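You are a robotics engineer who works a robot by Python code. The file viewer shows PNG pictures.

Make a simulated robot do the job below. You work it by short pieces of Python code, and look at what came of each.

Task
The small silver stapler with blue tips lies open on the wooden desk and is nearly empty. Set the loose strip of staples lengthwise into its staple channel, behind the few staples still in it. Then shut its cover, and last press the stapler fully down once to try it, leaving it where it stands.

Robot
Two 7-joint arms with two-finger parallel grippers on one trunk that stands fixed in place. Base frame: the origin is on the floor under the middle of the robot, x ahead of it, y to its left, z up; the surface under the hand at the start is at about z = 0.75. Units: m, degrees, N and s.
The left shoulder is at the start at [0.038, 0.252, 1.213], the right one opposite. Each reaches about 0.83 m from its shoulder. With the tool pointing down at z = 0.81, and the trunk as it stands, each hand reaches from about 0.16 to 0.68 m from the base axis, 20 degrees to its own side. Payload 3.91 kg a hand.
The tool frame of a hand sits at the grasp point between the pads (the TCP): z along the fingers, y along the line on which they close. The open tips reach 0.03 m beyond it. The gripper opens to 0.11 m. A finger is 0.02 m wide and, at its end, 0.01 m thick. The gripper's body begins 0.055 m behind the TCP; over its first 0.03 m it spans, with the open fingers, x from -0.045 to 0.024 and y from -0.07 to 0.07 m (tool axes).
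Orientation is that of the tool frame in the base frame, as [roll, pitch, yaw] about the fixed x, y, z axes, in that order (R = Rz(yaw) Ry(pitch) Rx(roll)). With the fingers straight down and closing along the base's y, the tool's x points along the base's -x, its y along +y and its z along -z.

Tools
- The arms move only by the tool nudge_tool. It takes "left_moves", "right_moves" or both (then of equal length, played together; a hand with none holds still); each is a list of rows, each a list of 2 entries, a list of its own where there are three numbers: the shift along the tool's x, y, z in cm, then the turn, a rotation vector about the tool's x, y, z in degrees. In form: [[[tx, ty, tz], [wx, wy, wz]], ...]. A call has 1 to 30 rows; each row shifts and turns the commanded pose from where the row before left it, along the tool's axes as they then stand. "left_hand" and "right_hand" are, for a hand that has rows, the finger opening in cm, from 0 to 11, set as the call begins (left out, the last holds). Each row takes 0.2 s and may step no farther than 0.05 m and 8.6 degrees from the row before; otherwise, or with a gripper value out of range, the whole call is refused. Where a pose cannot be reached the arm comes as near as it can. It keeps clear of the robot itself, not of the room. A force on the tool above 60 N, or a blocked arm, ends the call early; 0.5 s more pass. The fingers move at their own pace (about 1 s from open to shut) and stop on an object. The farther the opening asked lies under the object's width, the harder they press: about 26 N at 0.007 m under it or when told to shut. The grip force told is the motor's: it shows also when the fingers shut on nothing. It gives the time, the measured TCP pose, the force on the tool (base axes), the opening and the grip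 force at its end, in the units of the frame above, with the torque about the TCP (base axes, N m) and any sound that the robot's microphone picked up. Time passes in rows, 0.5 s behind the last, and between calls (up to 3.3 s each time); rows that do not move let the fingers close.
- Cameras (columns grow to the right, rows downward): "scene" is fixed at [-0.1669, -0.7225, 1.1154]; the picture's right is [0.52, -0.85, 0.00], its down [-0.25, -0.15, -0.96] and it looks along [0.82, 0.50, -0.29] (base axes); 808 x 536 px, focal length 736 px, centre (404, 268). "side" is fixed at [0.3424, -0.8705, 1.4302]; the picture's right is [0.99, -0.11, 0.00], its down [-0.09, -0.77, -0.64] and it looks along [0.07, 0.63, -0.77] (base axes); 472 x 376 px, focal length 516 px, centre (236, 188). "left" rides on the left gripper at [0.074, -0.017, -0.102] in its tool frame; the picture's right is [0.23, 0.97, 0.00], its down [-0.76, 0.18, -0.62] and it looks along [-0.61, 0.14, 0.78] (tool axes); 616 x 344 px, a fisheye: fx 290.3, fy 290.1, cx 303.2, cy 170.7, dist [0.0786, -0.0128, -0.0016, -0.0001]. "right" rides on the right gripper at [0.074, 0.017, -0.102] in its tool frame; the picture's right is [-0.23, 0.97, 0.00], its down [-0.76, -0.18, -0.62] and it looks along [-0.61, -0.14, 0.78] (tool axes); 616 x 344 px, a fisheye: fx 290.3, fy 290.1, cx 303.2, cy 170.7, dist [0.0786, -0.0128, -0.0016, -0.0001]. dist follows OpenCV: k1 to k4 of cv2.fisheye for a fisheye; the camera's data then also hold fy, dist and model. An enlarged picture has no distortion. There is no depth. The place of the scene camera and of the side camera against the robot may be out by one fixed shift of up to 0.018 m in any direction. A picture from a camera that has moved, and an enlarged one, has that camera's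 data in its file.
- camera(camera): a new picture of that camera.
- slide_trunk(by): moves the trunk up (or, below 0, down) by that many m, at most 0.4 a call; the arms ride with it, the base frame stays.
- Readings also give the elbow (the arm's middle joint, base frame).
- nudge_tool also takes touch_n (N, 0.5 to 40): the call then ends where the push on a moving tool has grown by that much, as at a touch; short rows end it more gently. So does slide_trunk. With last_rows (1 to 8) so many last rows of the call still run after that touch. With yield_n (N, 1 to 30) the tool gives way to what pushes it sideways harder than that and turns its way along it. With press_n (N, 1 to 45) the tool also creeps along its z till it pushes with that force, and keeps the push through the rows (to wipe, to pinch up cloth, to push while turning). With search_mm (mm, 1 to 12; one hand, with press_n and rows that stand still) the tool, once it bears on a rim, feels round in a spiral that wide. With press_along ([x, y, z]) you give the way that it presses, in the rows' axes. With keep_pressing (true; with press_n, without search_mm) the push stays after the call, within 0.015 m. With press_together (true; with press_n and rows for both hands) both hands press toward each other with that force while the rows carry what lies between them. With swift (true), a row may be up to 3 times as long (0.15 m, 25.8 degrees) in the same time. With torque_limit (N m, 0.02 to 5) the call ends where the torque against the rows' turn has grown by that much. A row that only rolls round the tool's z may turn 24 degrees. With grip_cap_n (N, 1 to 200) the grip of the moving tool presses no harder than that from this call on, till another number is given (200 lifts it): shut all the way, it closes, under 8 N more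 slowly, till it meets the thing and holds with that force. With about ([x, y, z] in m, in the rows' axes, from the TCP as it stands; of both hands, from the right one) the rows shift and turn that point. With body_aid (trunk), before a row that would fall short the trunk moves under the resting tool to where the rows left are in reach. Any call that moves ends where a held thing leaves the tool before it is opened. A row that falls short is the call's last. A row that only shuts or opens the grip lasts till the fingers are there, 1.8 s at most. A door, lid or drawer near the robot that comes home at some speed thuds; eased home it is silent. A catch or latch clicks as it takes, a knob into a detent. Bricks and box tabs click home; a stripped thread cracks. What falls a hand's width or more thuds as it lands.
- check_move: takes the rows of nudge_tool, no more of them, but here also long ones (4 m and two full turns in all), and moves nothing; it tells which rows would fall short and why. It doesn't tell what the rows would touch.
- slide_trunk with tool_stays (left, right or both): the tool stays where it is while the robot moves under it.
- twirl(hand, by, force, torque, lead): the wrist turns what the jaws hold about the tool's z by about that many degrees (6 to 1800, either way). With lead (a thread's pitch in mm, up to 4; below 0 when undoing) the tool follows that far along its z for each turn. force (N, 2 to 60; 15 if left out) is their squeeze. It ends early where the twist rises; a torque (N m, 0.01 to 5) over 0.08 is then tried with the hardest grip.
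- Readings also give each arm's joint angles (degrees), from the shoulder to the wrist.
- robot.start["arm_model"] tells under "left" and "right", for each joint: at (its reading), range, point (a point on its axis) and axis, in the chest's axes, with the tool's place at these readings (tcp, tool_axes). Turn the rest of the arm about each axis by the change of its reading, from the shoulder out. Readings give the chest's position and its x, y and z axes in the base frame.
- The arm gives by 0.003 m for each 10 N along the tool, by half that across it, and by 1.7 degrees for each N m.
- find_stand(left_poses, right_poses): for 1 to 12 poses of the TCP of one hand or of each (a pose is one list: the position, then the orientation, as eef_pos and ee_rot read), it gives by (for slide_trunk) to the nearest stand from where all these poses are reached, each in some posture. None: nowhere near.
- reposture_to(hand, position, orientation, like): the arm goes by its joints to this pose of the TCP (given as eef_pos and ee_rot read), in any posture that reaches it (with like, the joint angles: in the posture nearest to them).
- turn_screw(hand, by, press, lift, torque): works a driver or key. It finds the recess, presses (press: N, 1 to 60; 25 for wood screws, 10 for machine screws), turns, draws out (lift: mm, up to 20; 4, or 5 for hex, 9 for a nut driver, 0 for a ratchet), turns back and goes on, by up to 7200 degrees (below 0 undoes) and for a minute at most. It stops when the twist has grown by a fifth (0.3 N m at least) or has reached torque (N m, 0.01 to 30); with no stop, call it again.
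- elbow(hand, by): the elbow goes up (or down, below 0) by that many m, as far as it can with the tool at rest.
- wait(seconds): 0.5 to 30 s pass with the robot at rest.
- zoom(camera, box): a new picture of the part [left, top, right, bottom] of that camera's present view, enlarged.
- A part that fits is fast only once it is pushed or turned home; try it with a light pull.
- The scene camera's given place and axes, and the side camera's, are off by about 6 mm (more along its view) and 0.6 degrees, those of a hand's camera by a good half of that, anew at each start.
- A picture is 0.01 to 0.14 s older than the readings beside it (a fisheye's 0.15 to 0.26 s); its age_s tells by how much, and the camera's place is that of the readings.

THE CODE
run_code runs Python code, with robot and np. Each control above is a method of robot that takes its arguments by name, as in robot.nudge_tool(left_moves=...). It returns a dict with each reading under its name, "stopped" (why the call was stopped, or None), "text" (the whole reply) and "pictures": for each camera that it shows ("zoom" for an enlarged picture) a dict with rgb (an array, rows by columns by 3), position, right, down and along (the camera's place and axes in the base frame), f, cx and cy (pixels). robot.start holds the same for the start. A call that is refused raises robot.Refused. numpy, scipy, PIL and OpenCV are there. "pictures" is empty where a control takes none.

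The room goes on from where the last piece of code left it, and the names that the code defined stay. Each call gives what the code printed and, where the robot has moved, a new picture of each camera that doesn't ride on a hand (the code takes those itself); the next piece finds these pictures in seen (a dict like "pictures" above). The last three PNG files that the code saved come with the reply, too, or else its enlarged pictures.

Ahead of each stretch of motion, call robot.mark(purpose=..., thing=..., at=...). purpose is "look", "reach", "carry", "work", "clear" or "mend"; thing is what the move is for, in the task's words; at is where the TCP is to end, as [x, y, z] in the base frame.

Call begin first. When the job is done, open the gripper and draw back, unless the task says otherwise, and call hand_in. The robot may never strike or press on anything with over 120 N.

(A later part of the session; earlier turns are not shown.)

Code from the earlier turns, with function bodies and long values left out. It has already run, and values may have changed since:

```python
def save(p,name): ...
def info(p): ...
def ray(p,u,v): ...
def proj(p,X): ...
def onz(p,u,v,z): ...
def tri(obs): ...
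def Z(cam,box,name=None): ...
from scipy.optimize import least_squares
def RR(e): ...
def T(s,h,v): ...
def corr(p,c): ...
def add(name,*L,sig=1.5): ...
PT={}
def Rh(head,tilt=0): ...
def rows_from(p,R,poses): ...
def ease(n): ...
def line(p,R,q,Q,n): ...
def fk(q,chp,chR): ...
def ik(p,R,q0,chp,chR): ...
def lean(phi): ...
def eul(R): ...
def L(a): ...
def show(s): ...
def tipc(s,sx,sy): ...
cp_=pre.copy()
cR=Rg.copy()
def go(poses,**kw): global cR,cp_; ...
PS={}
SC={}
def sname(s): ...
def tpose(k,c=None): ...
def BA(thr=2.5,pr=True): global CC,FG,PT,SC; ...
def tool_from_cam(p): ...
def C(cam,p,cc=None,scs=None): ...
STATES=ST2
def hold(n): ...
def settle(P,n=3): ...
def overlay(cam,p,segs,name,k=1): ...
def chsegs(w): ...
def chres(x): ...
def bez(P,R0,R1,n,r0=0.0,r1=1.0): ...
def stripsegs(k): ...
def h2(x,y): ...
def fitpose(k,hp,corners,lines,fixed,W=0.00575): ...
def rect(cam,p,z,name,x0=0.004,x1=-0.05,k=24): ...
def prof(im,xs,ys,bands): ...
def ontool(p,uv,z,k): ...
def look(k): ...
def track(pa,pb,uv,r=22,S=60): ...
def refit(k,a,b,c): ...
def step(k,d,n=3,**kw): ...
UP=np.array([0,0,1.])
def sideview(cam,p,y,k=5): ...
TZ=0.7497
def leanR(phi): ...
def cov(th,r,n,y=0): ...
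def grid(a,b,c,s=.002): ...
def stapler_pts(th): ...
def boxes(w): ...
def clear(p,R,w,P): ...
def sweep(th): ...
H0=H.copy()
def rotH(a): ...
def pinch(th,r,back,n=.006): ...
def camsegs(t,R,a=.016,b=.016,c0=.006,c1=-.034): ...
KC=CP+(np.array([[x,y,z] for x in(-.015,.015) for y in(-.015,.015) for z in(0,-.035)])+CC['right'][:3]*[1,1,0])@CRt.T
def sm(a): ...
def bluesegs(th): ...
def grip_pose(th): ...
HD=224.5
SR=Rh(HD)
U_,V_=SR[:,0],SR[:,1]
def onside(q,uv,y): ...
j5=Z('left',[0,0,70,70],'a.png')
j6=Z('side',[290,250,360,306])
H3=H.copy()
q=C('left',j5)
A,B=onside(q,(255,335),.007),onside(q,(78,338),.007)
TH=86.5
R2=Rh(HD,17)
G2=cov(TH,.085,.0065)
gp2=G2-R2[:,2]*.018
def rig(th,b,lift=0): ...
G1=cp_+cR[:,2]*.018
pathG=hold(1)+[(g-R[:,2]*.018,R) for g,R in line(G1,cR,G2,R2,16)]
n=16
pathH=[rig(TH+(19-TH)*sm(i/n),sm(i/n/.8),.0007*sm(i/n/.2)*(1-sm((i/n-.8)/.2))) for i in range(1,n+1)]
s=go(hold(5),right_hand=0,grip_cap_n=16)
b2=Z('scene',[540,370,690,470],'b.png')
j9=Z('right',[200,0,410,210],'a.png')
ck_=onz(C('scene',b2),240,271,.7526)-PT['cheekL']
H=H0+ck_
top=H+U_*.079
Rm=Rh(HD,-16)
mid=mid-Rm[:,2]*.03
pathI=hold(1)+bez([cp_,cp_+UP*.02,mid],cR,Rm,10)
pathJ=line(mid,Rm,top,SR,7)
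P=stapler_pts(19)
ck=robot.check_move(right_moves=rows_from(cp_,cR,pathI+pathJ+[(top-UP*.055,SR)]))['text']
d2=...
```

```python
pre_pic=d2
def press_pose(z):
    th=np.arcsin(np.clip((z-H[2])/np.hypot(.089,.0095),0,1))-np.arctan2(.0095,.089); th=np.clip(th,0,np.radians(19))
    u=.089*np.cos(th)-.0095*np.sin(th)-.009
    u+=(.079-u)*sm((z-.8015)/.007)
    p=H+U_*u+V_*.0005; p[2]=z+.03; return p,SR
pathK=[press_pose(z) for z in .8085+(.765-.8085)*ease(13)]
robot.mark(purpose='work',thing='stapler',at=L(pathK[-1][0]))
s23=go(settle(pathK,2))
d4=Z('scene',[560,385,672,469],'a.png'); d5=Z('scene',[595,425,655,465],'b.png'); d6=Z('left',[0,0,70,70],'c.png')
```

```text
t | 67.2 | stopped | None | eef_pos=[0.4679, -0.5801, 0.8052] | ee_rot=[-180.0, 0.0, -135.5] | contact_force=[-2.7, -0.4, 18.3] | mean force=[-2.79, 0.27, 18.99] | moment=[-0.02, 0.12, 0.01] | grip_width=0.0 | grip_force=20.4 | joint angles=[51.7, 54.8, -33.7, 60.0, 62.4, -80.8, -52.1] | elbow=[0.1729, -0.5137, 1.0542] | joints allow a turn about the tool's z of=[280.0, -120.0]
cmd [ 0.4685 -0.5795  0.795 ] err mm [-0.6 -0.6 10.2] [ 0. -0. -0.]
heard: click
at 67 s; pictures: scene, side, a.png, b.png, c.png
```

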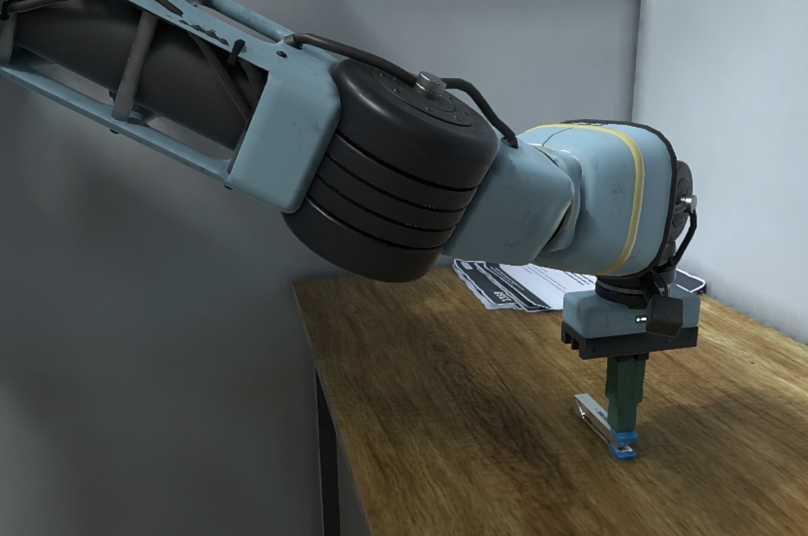

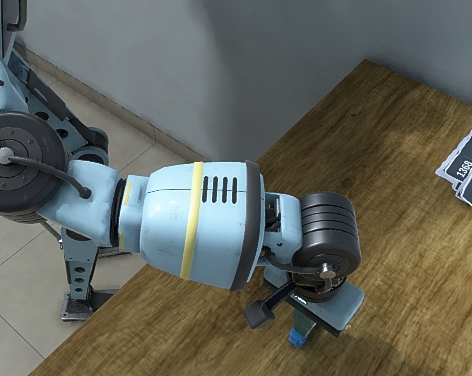

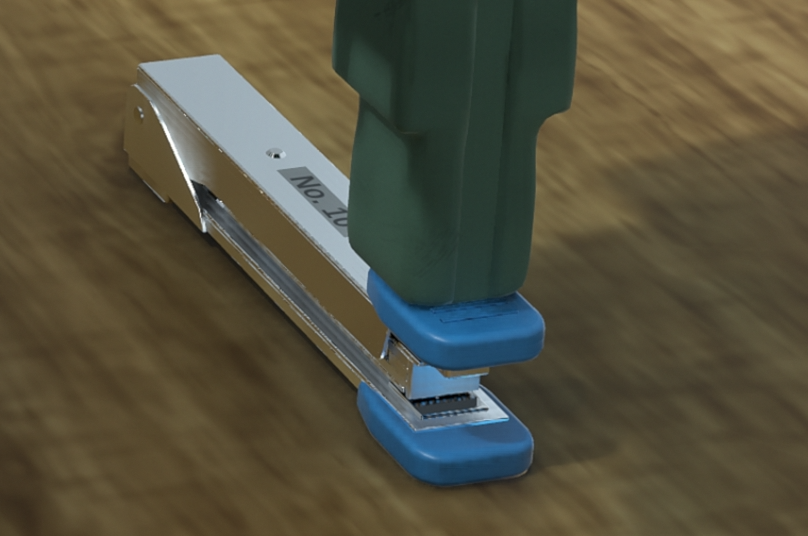

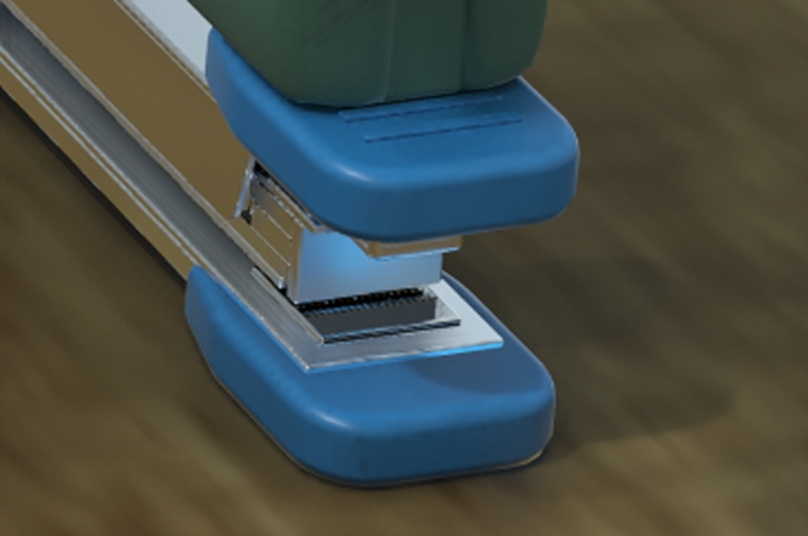

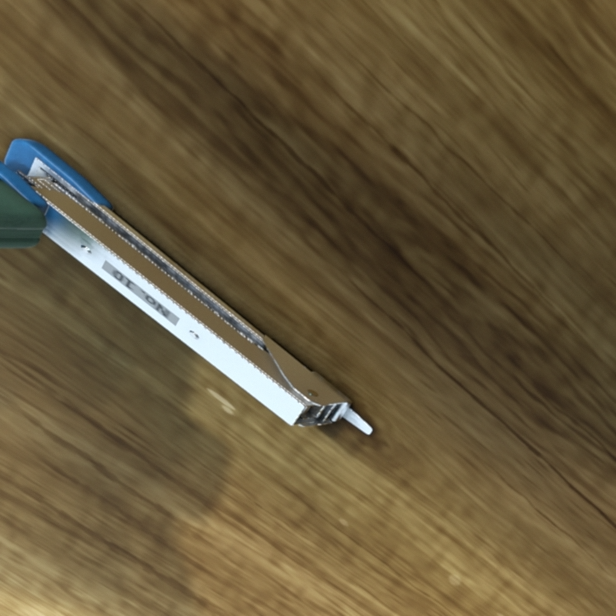

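```python
robot.mark(purpose='work',thing='stapler',at=L(cp_-UP*.006))
s24=go(settle(line(cp_,cR,cp_-UP*.006,cR,4),2))
d7=Z('scene',[595,425,655,465],'b.png'); track(d5,d7,(480,190),r=60,S=50); track(d5,d7,(420,440),r=50,S=20)
```

```text
t | 68.5 | stopped | None | eef_pos=[0.4684, -0.5803, 0.805] | ee_rot=[-179.9, 0.0, -135.5] | contact_force=[-4.0, 1.7, 29.0] | mean force=[-4.37, 1.69, 27.89] | moment=[-0.02, 0.19, 0.01] | grip_width=0.0 | grip_force=19.7 | joint angles=[52.0, 54.5, -33.7, 59.4, 62.3, -80.6, -52.5] | elbow=[0.1738, -0.5113, 1.0553] | joints allow a turn about the tool's z of=[280.0, -120.0]
cmd [ 0.4685 -0.5795  0.789 ] err mm [-0.1 -0.8 16. ] [ 0.1 -0.  -0. ]
track [ 5.1 -0.9] 1.0
track [-0.9 -1.2] 1.0
at 69 s; pictures: scene, side, b.png
```

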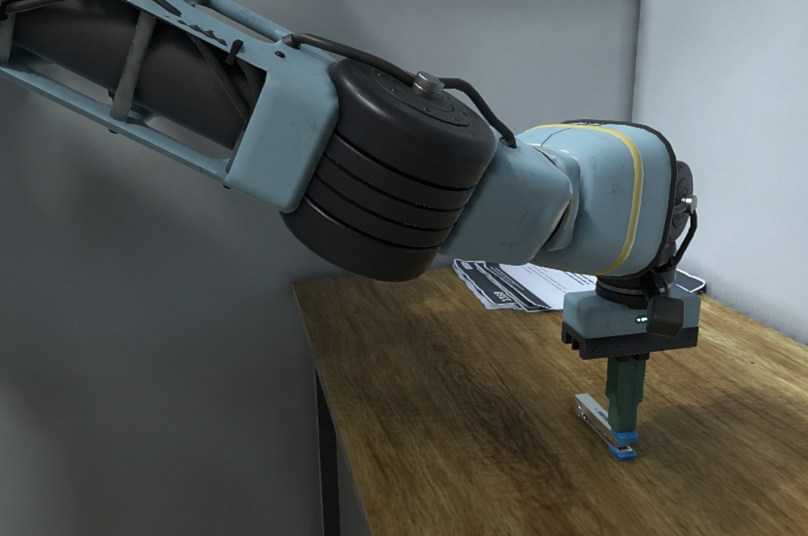

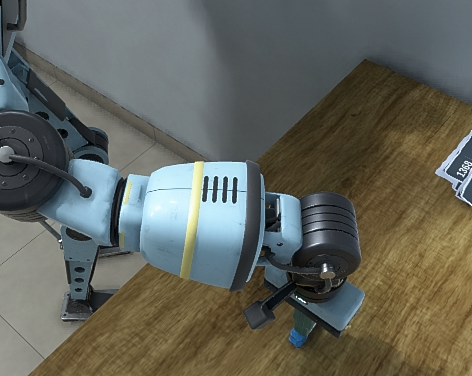

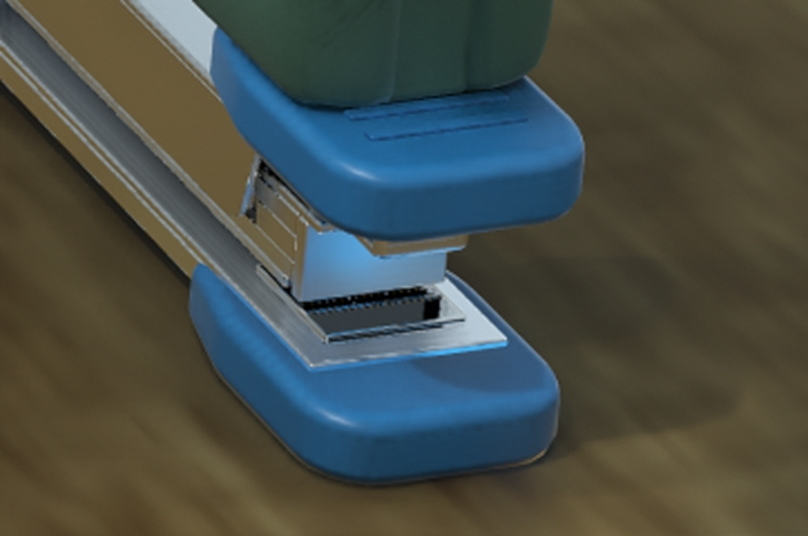

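```python
endp=np.array([0.42,-0.50,0.93])
robot.mark(purpose='clear',thing='stapler',at=L(endp))
pathL=[press_pose(z) for z in .759+(.818-.759)*ease(12)]
go(pathL)
s25=go(settle(bez([cp_,cp_+UP*.05,endp],cR,cR,9),2),right_hand=8,grip_cap_n=200); STATES['s25']=s25
d8=Z('scene',[540,366,690,466],'a.png'); d9=Z('scene',[588,400,660,462],'b.png'); d10=Z('side',[270,275,360,355]); overlay('side',d10,[],'c.png',2)
track(pre_pic,d8,(460,470),r=45,S=20); track(pre_pic,d8,(450,230),r=30,S=40)
```

```text
t | 71.2 | stopped | None | eef_pos=[0.4687, -0.5787, 0.8484] | ee_rot=[180.0, 0.0, -135.4] | contact_force=[-0.6, -0.2, -0.2] | moment=[0.03, 0.02, -0.01] | grip_width=0.0 | grip_force=19.7 | joint angles=[52.3, 58.6, -32.0, 67.0, 64.1, -86.1, -49.1] | elbow=[0.1655, -0.5273, 1.0728] | joints allow a turn about the tool's z of=[280.0, -120.0]
cmd [ 0.4692 -0.5788  0.848 ] err mm [-0.5  0.1  0.4] [-0.   0.  -0.1]
t | 73.4 | stopped | None | eef_pos=[0.4198, -0.4999, 0.93] | ee_rot=[-179.9, 0.1, -135.5] | contact_force=[0.8, 0.6, 1.1] | mean force=[0.2, 0.18, 0.06] | moment=[0.02, -0.02, 0.01] | grip_width=0.0797 | grip_force=0.0 | joint angles=[44.7, 71.1, -28.7, 98.4, 73.3, -92.1, -27.5] | elbow=[0.117, -0.5653, 1.1178] | joints allow a turn about the tool's z of=[210.0, -140.0]
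cmd [ 0.42 -0.5   0.93] err mm [-0.2  0.1  0. ] [ 0.1 -0.1  0. ]
track [3.  5.6] 0.99
track [1.  5.2] 0.34
at 73 s; pictures: scene, side, a.png, b.png, c.png
```

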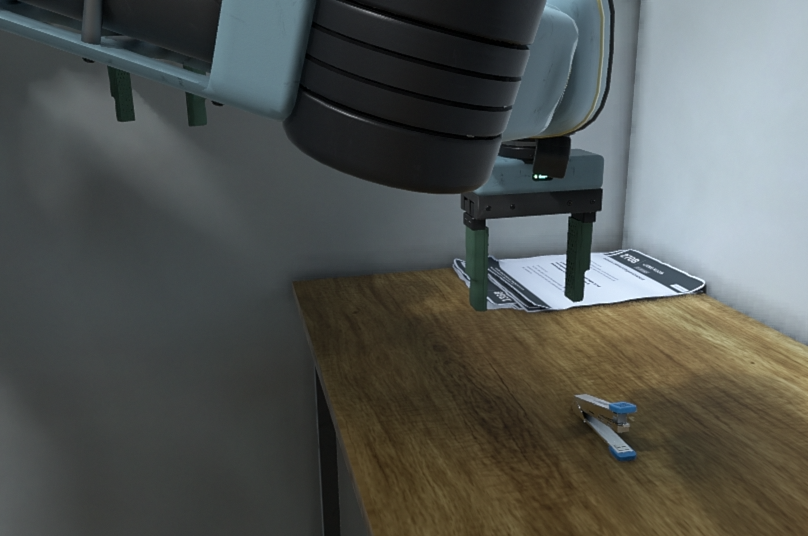

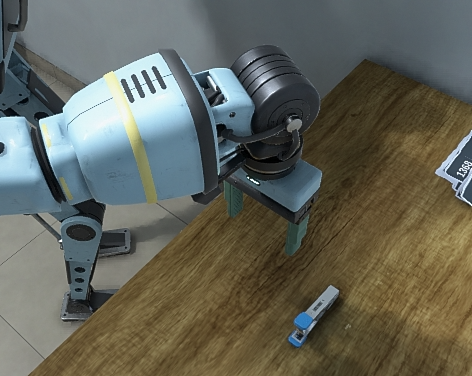

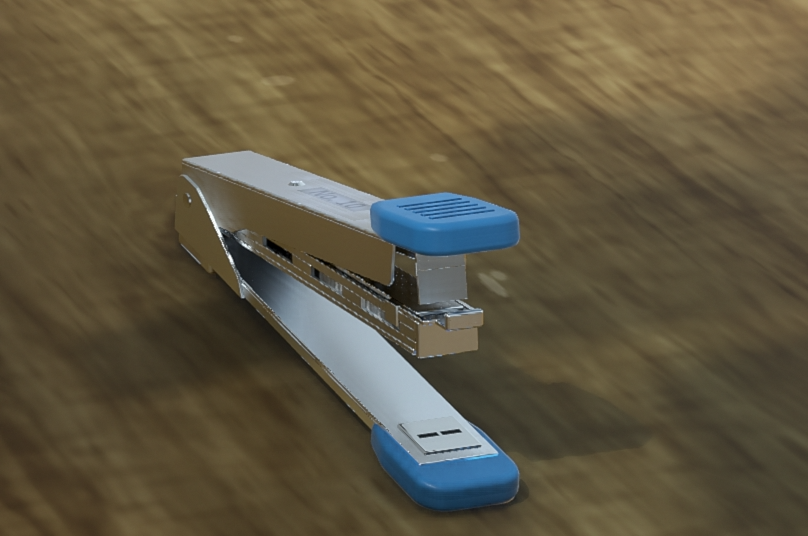

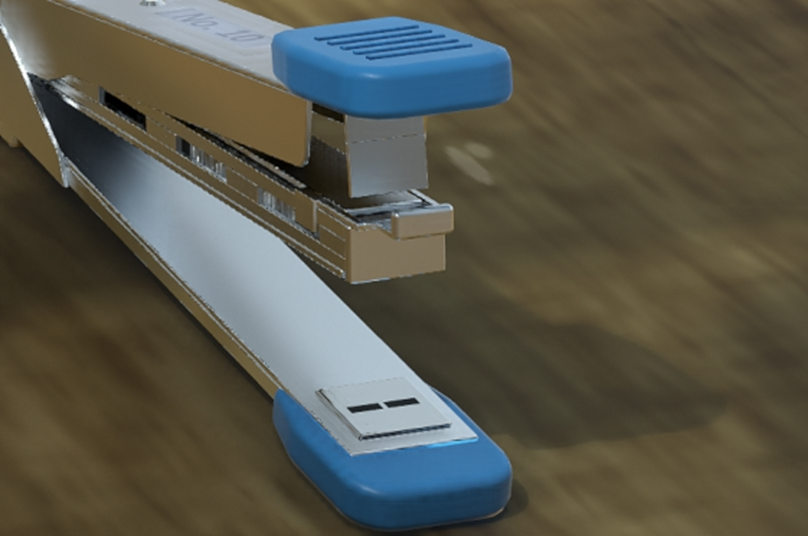

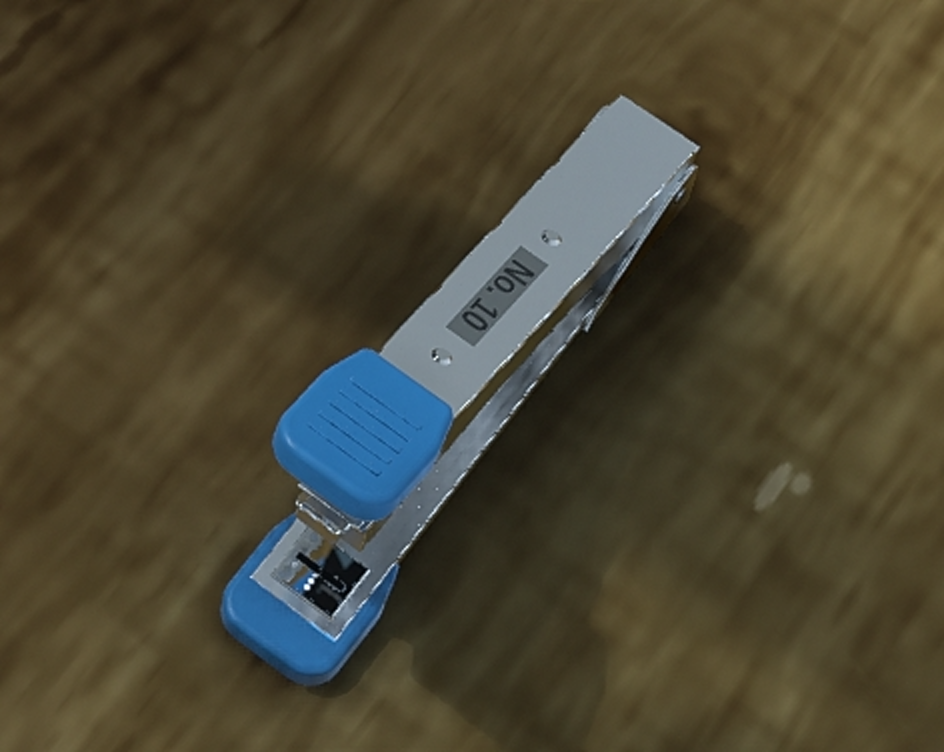

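```python
hL=onz(C('scene',d8),187,199,.7614); print('hinge moved mm',(hL-PT['hingeL'])*1000)
H=hL-V_*.0087
q9,q7=C('scene',d9),C('scene',d7)
ang=lambda a:np.degrees(np.arctan2(a[1],a[0]))
def atr(q,uv,r,y):
    f=least_squares(lambda x:proj(q,H+U_*r*np.cos(x[0])+UP*r*np.sin(x[0])+V_*(y+x[1]))-uv,[.1,0],x_scale=[.01,.001]); return np.degrees(f.x[0]).round(2),(f.x[1]*1000).round(1)
nb0=atr(q9,(350,283),.0845,.0057); nb1=atr(q7,(303,305),.0845,.0057); nt0=atr(q9,(350,229),.0845,.0057)
rb0=atr(q9,(381,55),.090,.006); rb1=atr(q7,(370,138),.090,.006); bd=atr(q9,(351,197),.083,.0045)
print('nose bottom rest/pressed',nb0,nb1,'nose top',nt0,'rib rest/pressed',rb0,rb1,'blade edge',bd)
print('blade edge above nose bottom when pressed, mm',np.radians(bd[0]-(rb0[0]-rb1[0])-nb1[0])*83,'nose height',np.radians(nt0[0]-nb0[0])*84.5)
```

```text
hinge moved mm [ 0.0439 -1.4734  0.0133]
nose bottom rest/pressed (np.float64(7.28), np.float64(0.4)) (np.float64(-3.34), np.float64(-0.2)) nose top (np.float64(11.4), np.float64(0.3)) rib rest/pressed (np.float64(24.16), np.float64(-2.4)) (np.float64(6.9), np.float64(-1.6)) blade edge (np.float64(13.44), np.float64(0.5))
blade edge above nose bottom when pressed, mm -0.6953391739945389 nose height 6.076189257893059
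at 73 s; pictures: none, as the robot has not moved
```

Request:
hand_in()

```text
Handed in.
```

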